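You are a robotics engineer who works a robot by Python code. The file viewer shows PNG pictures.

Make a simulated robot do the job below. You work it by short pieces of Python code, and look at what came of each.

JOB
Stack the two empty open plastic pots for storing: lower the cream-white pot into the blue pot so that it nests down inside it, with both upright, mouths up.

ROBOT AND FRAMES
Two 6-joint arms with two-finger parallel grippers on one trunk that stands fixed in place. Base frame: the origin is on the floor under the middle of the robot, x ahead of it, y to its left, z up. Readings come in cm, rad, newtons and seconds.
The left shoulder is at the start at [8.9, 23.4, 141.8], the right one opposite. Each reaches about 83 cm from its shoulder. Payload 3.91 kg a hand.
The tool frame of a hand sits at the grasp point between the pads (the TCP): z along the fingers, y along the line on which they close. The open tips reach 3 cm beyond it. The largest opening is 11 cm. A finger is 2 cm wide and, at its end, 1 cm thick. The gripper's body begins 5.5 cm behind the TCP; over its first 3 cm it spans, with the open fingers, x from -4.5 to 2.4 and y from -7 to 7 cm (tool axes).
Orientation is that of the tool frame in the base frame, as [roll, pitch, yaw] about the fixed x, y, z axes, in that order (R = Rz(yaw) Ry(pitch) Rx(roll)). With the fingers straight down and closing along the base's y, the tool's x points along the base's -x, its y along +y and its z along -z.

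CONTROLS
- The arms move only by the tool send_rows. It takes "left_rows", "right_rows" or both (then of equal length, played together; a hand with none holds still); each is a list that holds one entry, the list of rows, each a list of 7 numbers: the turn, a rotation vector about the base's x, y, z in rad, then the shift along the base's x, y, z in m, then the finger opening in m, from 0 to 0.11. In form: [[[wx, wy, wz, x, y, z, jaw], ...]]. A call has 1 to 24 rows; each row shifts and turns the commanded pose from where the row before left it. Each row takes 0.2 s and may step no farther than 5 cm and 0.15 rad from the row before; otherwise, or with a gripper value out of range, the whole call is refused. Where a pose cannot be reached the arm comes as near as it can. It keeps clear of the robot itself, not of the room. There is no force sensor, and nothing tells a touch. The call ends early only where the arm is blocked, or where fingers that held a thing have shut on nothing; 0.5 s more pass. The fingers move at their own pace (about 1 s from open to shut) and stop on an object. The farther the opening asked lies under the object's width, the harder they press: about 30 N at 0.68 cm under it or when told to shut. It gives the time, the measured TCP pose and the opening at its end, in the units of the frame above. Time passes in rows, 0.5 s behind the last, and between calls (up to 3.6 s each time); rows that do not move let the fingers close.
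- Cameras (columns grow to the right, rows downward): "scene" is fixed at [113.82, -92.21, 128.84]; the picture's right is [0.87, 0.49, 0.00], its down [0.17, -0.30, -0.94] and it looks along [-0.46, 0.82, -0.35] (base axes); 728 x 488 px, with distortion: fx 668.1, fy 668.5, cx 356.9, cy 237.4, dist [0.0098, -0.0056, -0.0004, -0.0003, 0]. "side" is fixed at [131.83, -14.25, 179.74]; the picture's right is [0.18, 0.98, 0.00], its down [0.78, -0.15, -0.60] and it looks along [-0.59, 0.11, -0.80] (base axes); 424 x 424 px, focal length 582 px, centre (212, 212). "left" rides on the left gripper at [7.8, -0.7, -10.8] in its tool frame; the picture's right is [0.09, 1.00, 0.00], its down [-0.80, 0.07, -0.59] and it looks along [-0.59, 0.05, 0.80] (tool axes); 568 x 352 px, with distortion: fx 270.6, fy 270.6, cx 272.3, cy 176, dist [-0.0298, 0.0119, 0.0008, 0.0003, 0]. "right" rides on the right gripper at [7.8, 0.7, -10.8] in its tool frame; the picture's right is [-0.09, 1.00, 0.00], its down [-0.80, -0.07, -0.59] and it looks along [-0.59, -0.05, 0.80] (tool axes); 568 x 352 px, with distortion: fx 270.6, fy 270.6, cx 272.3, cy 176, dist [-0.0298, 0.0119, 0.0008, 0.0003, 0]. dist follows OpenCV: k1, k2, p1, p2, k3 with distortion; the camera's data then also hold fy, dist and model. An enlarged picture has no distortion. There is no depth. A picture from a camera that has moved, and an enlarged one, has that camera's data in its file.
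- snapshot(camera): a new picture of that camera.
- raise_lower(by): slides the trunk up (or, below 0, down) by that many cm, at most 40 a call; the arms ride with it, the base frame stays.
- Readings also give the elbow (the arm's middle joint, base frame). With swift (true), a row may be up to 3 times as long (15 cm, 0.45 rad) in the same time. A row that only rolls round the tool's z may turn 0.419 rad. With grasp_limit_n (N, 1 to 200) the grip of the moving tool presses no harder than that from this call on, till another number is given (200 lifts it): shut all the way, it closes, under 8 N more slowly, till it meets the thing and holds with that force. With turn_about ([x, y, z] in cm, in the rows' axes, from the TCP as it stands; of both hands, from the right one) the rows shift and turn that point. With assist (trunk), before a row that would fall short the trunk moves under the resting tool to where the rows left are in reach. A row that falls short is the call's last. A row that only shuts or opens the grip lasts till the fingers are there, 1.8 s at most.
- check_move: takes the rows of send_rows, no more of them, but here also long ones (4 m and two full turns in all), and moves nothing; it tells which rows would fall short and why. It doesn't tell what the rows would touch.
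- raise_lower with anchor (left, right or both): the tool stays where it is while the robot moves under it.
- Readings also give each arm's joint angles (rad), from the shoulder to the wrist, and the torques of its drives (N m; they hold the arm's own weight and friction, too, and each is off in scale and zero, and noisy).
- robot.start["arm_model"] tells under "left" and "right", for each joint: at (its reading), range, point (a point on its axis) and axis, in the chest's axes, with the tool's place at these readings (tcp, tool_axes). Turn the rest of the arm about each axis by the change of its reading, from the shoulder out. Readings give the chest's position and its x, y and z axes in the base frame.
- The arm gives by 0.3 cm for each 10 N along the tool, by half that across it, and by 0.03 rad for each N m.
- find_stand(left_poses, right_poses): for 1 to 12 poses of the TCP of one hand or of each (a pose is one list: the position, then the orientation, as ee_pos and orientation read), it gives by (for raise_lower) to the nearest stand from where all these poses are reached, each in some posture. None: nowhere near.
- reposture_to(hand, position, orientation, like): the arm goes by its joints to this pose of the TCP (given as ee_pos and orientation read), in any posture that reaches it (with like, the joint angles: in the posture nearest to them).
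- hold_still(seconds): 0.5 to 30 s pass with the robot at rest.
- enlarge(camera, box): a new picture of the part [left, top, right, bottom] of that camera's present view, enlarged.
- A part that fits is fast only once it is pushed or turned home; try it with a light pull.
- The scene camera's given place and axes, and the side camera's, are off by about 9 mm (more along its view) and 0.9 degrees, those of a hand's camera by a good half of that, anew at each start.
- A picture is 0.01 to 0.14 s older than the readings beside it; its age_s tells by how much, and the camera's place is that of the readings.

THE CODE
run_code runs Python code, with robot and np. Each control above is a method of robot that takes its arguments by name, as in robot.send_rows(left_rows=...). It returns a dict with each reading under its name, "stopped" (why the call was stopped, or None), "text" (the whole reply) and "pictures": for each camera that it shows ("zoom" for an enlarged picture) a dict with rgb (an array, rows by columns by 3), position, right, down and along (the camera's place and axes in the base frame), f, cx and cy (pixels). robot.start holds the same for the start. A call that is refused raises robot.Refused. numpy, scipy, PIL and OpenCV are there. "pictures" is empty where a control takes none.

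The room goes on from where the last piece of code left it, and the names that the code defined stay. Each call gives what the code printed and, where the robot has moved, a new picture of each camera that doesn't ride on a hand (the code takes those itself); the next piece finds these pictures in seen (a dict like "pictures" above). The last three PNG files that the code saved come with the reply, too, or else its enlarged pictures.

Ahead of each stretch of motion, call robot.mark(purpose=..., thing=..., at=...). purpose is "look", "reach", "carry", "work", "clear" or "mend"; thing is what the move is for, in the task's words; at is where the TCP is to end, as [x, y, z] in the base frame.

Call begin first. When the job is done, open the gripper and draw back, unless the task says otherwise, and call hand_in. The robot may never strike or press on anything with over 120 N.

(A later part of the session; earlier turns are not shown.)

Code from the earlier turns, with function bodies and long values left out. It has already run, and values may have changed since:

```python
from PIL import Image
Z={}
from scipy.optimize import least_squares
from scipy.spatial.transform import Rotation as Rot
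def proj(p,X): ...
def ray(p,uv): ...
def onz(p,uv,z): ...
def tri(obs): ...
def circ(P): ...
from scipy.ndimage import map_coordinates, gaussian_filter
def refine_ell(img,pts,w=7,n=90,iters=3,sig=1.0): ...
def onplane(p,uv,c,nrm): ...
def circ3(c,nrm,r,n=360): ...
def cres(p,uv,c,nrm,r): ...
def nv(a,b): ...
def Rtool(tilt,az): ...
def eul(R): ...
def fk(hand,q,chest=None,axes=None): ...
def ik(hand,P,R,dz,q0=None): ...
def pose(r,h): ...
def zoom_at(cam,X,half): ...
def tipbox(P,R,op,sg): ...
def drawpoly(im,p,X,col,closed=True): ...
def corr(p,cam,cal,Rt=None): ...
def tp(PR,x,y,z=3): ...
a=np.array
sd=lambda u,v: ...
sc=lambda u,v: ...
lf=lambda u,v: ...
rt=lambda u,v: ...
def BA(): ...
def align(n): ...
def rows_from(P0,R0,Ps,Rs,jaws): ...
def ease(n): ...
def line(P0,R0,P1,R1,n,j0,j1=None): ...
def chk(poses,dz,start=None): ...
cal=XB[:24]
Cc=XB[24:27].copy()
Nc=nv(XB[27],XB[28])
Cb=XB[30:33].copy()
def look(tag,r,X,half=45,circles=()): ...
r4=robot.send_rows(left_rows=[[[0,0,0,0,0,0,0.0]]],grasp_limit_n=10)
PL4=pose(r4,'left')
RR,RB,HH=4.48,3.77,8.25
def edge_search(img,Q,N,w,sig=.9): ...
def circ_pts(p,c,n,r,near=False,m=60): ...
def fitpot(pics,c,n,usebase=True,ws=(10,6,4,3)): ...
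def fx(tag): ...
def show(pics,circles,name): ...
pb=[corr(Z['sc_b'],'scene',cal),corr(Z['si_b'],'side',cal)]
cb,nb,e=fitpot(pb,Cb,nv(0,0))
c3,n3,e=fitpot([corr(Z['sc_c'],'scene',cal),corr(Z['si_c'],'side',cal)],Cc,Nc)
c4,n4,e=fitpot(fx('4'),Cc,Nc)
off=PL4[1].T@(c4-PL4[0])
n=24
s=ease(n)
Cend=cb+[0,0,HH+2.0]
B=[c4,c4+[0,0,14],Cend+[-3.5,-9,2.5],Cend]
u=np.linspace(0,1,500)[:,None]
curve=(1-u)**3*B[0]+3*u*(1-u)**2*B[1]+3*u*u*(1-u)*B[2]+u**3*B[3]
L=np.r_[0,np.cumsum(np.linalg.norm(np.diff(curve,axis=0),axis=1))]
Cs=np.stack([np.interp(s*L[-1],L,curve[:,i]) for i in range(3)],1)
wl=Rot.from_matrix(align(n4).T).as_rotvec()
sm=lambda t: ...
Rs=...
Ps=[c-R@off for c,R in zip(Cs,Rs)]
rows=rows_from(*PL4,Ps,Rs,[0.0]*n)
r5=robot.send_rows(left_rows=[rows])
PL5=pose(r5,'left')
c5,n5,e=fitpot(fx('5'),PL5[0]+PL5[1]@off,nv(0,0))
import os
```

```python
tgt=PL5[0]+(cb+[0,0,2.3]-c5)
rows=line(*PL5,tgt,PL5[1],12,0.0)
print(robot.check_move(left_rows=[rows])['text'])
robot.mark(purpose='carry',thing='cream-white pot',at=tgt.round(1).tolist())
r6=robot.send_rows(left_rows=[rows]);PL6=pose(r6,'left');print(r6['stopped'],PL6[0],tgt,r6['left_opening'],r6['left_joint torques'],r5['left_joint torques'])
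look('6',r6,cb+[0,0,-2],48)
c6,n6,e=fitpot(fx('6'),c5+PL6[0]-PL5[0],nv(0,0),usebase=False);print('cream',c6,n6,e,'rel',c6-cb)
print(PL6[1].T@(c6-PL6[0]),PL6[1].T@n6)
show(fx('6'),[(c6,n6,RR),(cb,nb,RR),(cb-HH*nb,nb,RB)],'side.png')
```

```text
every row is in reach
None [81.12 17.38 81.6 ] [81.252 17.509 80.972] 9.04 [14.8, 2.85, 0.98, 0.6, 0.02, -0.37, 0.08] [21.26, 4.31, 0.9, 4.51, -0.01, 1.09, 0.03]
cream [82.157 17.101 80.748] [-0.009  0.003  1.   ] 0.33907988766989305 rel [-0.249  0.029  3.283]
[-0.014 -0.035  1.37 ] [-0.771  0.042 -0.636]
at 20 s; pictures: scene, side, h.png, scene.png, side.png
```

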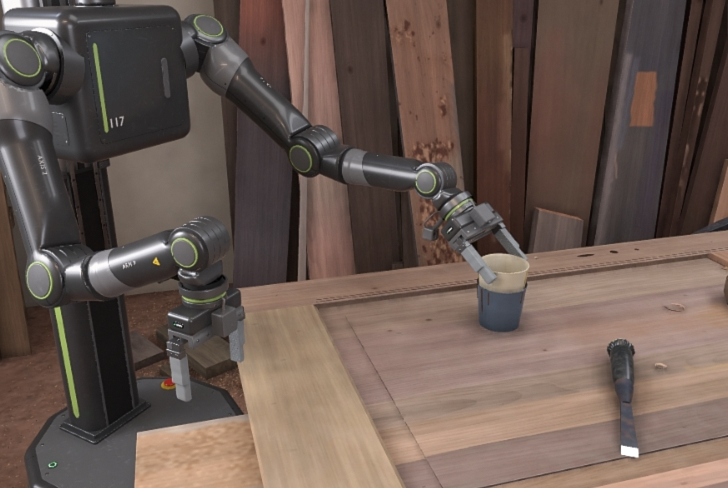

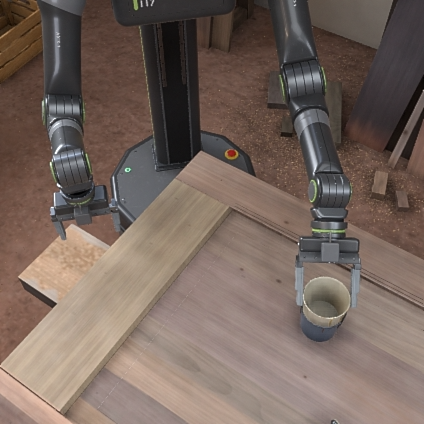

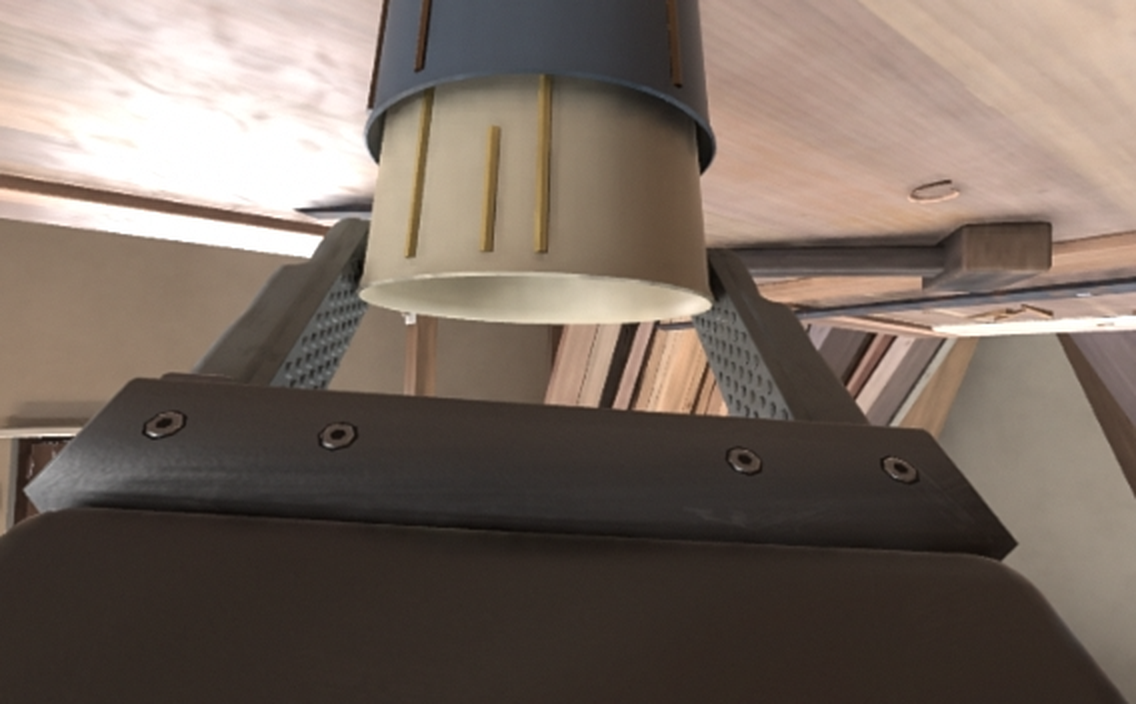

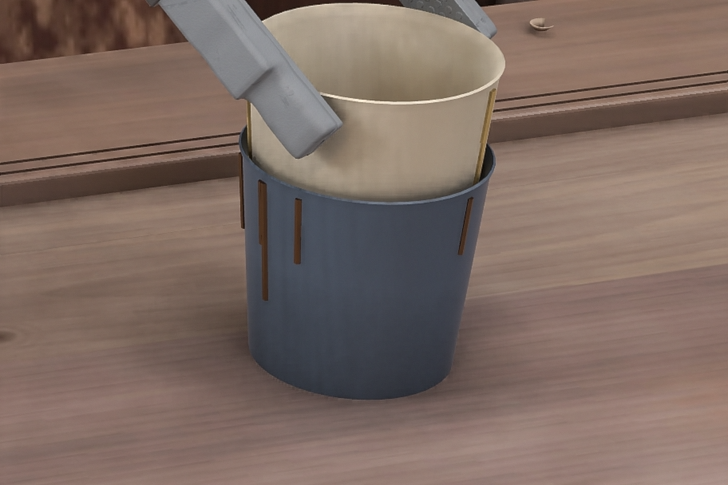

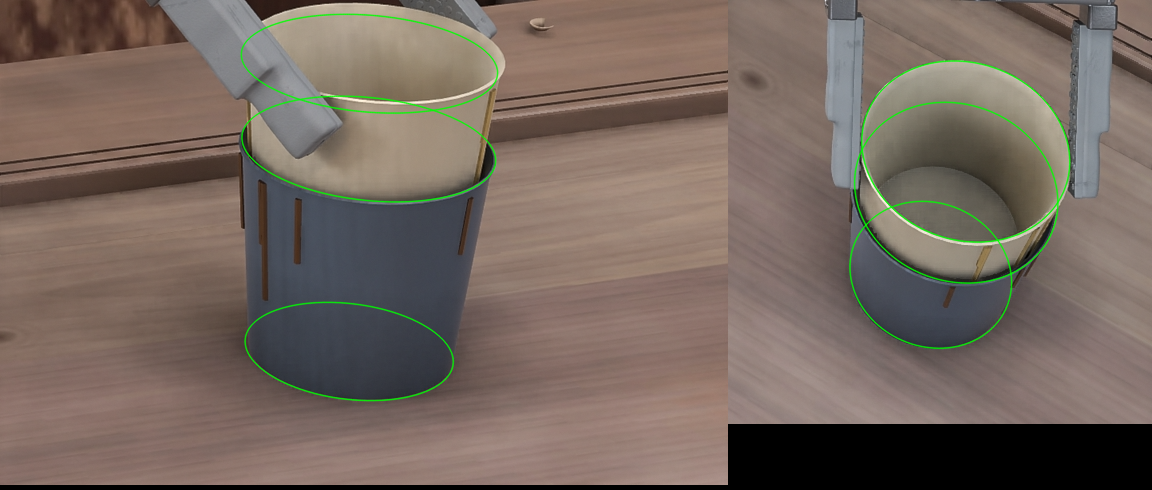

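```python
for cam in ['scene','side']: Z['7'+cam]=zoom_at(cam,cb+[0,0,-1.5],50 if cam=='scene' else 38)
c6,n6,e=fitpot(fx('7'),cb+[0,0,3.65],nv(0,0),usebase=False);print('cream',c6,n6,e,'rel',c6-cb)
# inner floor of the blue pot from the first side zoom
p=pb[1]
fl=a([(108,211),(125,197),(150,187),(180,185),(210,191),(240,206),(262,228),(276,253),(281,270)],float)
for h in [0.1,0.2,0.3,0.4]:
    X=onz(p,fl,cb[2]-HH+h);print('floor',h,circ(X),np.linalg.norm(X[:,:2]-(cb-HH*nb)[:2],axis=1).round(2))
# outer profile from silhouettes in the first scene zooms
def profile(p,c,n):
    for d in [.5,1,2,3,4,5,6,7,7.8]:
        X=c-d*n;v=p['position']-X;t=np.cross(n,v);t/=np.linalg.norm(t);r=RR-.05-(RR-RB)*d/HH
        Q=proj(p,[X+r*t,X-r*t]);N=(Q[0]-Q[1])/np.linalg.norm(Q[0]-Q[1])
        E=edge_search(p['rgb'],Q,[N,-N],6)
        if len(E)==2: print(d,round(r*np.linalg.norm(E[0]-E[1])/np.linalg.norm(Q[0]-Q[1]),3),end=' | ')
    print()
profile(corr(Z['sc_c'],'scene',cal),c3,n3);profile(fx('5')[0],c5,n5);profile(pb[0],cb,nb)
show(fx('7'),[(c6,n6,RR)],'side.png')
z=robot.enlarge(camera='left',box=[150,20,390,170])['pictures']['zoom'];Image.fromarray(z['rgb']).resize((1136,704),Image.LANCZOS).save('h.png')
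Image.fromarray(np.clip(Z['si_b']['rgb']*1.7,0,255).astype(np.uint8)).resize((848,848),Image.LANCZOS).save('b.png')
```

```text
cream [82.433 16.932 81.304] [-0.005  0.006  1.   ] 0.5924442881767311 rel [ 0.027 -0.14   3.839]
floor 0.1 (array([82.309, 17.117]), np.float64(3.5117179374930556), np.float64(0.011031816884865342)) [3.49 3.53 3.55 3.55 3.56 3.59 3.57 3.57 3.58]
floor 0.2 (array([82.355, 17.09 ]), np.float64(3.50854061837974), np.float64(0.01102183555855203)) [3.46 3.49 3.51 3.5  3.51 3.54 3.53 3.54 3.56]
floor 0.3 (array([82.4  , 17.062]), np.float64(3.505363299266609), np.float64(0.011011854232243976)) [3.44 3.46 3.46 3.44 3.45 3.49 3.49 3.51 3.54]
floor 0.4 (array([82.445, 17.034]), np.float64(3.5021859801526656), np.float64(0.01100187290593246)) [3.41 3.42 3.41 3.39 3.4  3.44 3.44 3.47 3.52]
0.5 4.491 | 1 4.34 | 2 4.265 | 3 4.139 | 4 4.006 | 5 3.992 | 6 3.91 | 7 3.824 | 7.8 3.755 | 
0.5 4.323 | 2 4.348 | 3 4.165 | 4 4.157 | 5 3.961 | 6 3.894 | 7 3.808 | 7.8 3.739 | 
0.5 4.457 | 1 4.352 | 2 4.25 | 3 4.234 | 4 4.069 | 5 3.983 | 6 3.876 | 7 3.781 | 7.8 3.725 |
at 20 s; pictures: side.png, h.png, b.png
```

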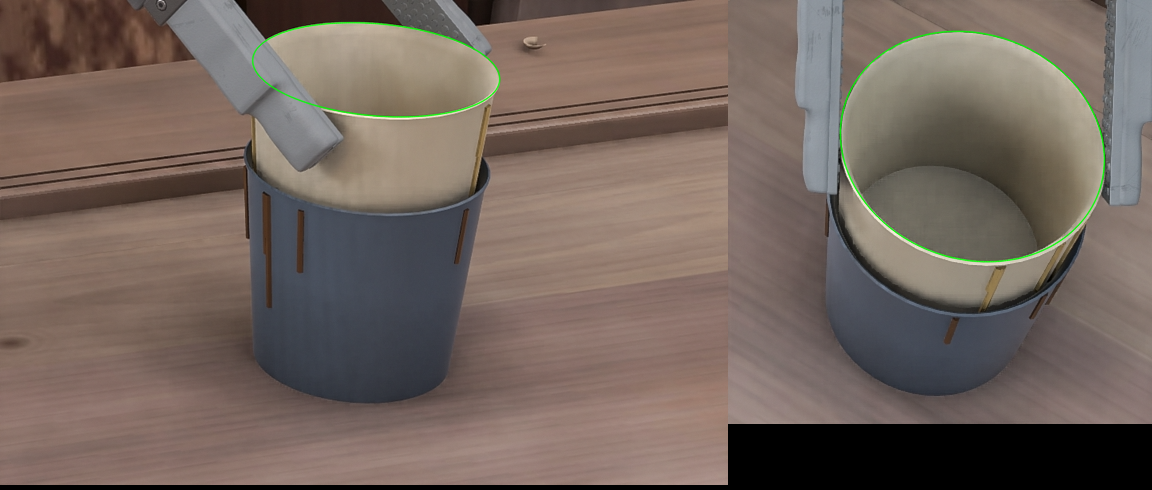

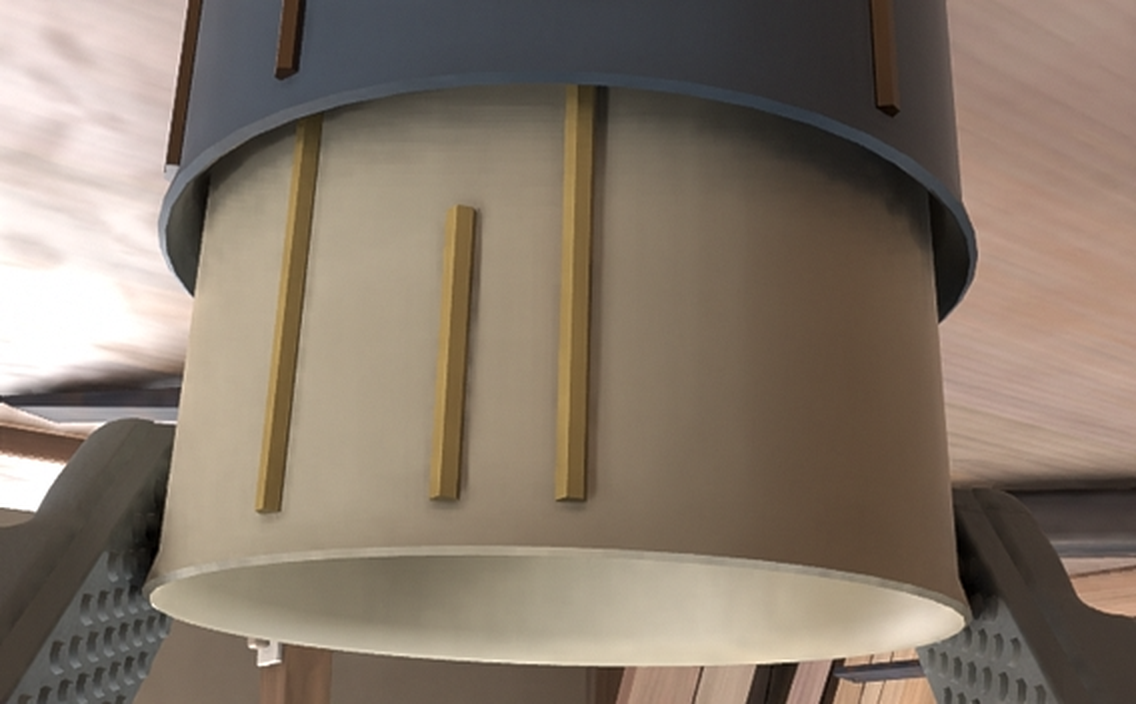

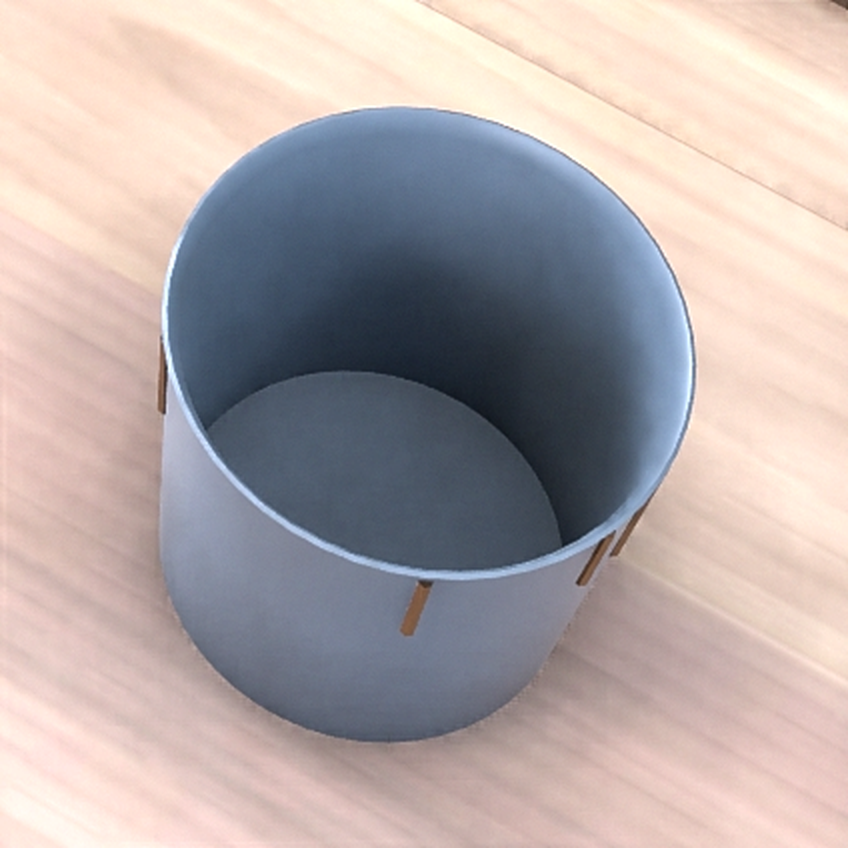

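```python
tgt=PL6[0]-11*PL6[1][:,2]+[0,0,4]
rows=[[0,0,0,0,0,0,0.11]]+line(*PL6,tgt,PL6[1],8,0.11)
print(robot.check_move(left_rows=[rows])['text'])
robot.mark(purpose='clear',thing='cream-white pot',at=tgt.round(1).tolist())
r8=robot.send_rows(left_rows=[rows]);print(r8['stopped'],r8['left_ee_pos'],r8['left_opening'],r8['right_ee_pos'])
look('8',r8,cb+[0,0,-1.5],52)
c8,n8,e=fitpot(fx('8'),c6,nv(0,0),usebase=False);print('cream',c8,n8,e,'rel',c8-cb)
show(fx('8'),[(c8,n8,RR),(cb,nb,RR),(cb-HH*nb,nb,RB)],'side.png')
```

```text
every row is in reach
None [72.88, 19.38, 91.89] 11.03 [51.68, -27.4, 75.51]
cream [82.4   16.932 81.304] [-0.001  0.004  1.   ] 0.4797838179982856 rel [-0.005 -0.14   3.839]
at 22 s; pictures: scene, side, h.png, scene.png, side.png
```

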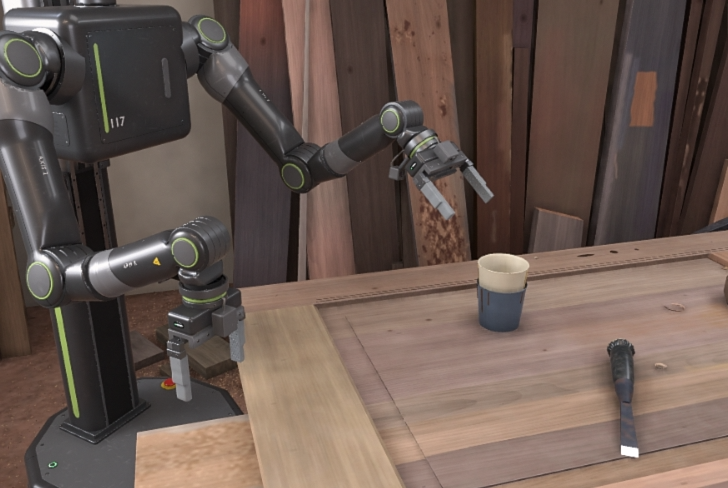

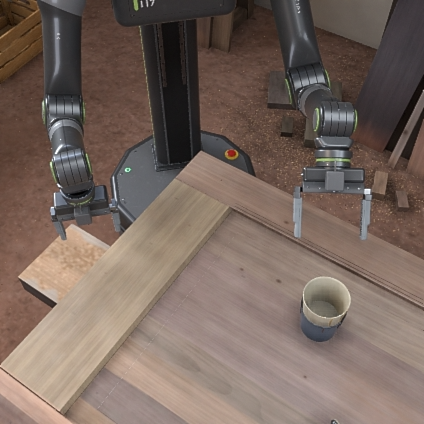

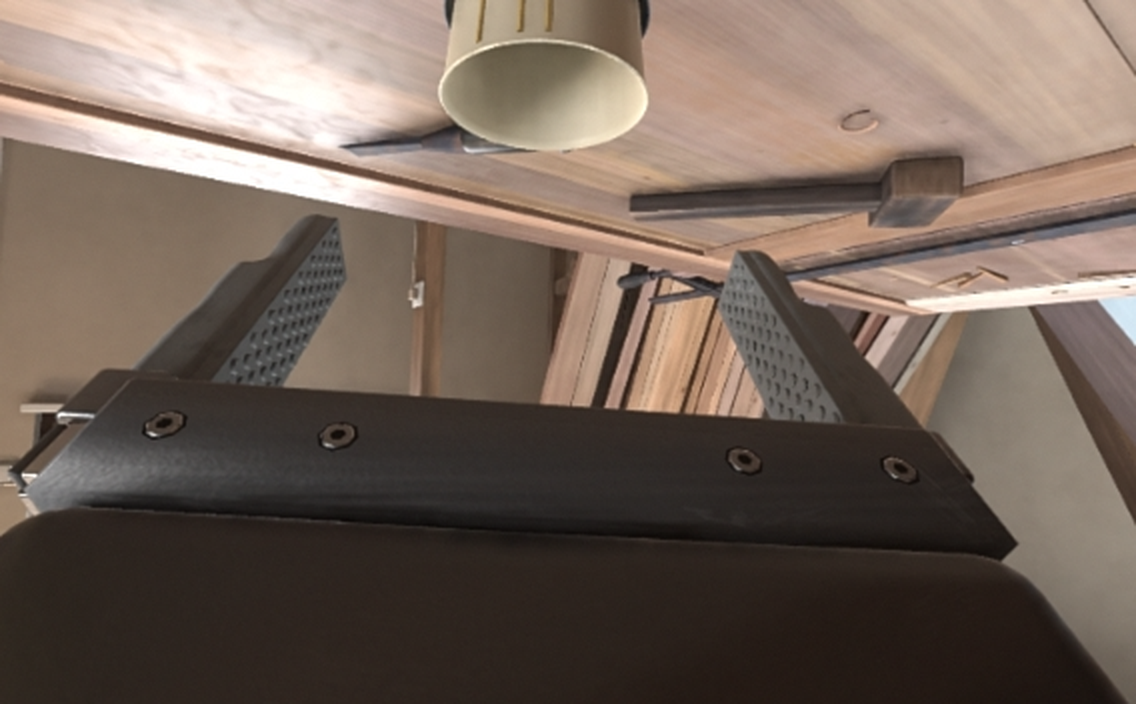

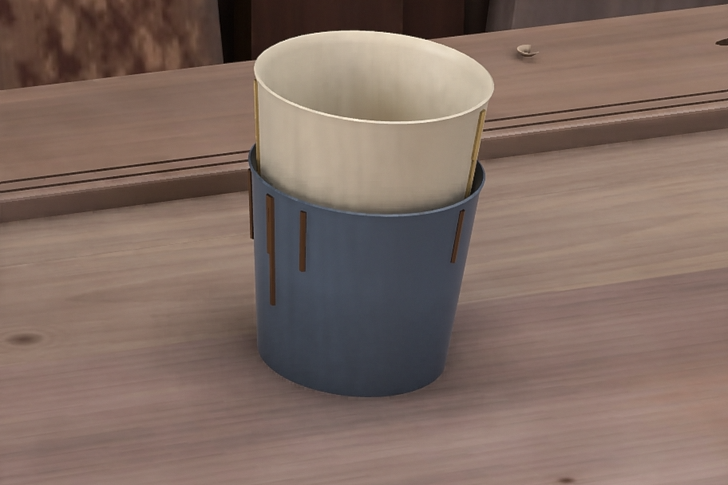

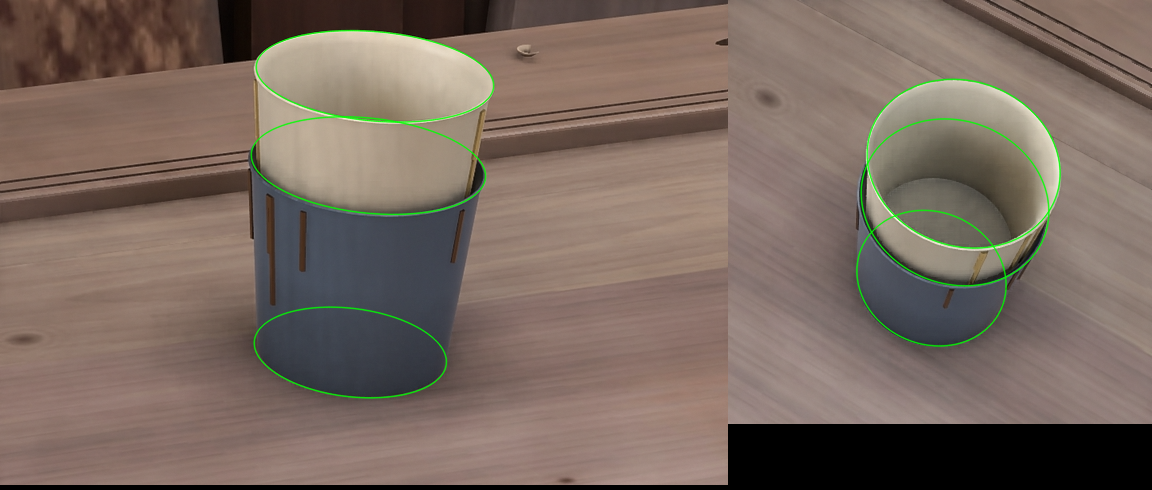

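Request:
hand_in()

```text
Handed in.
```

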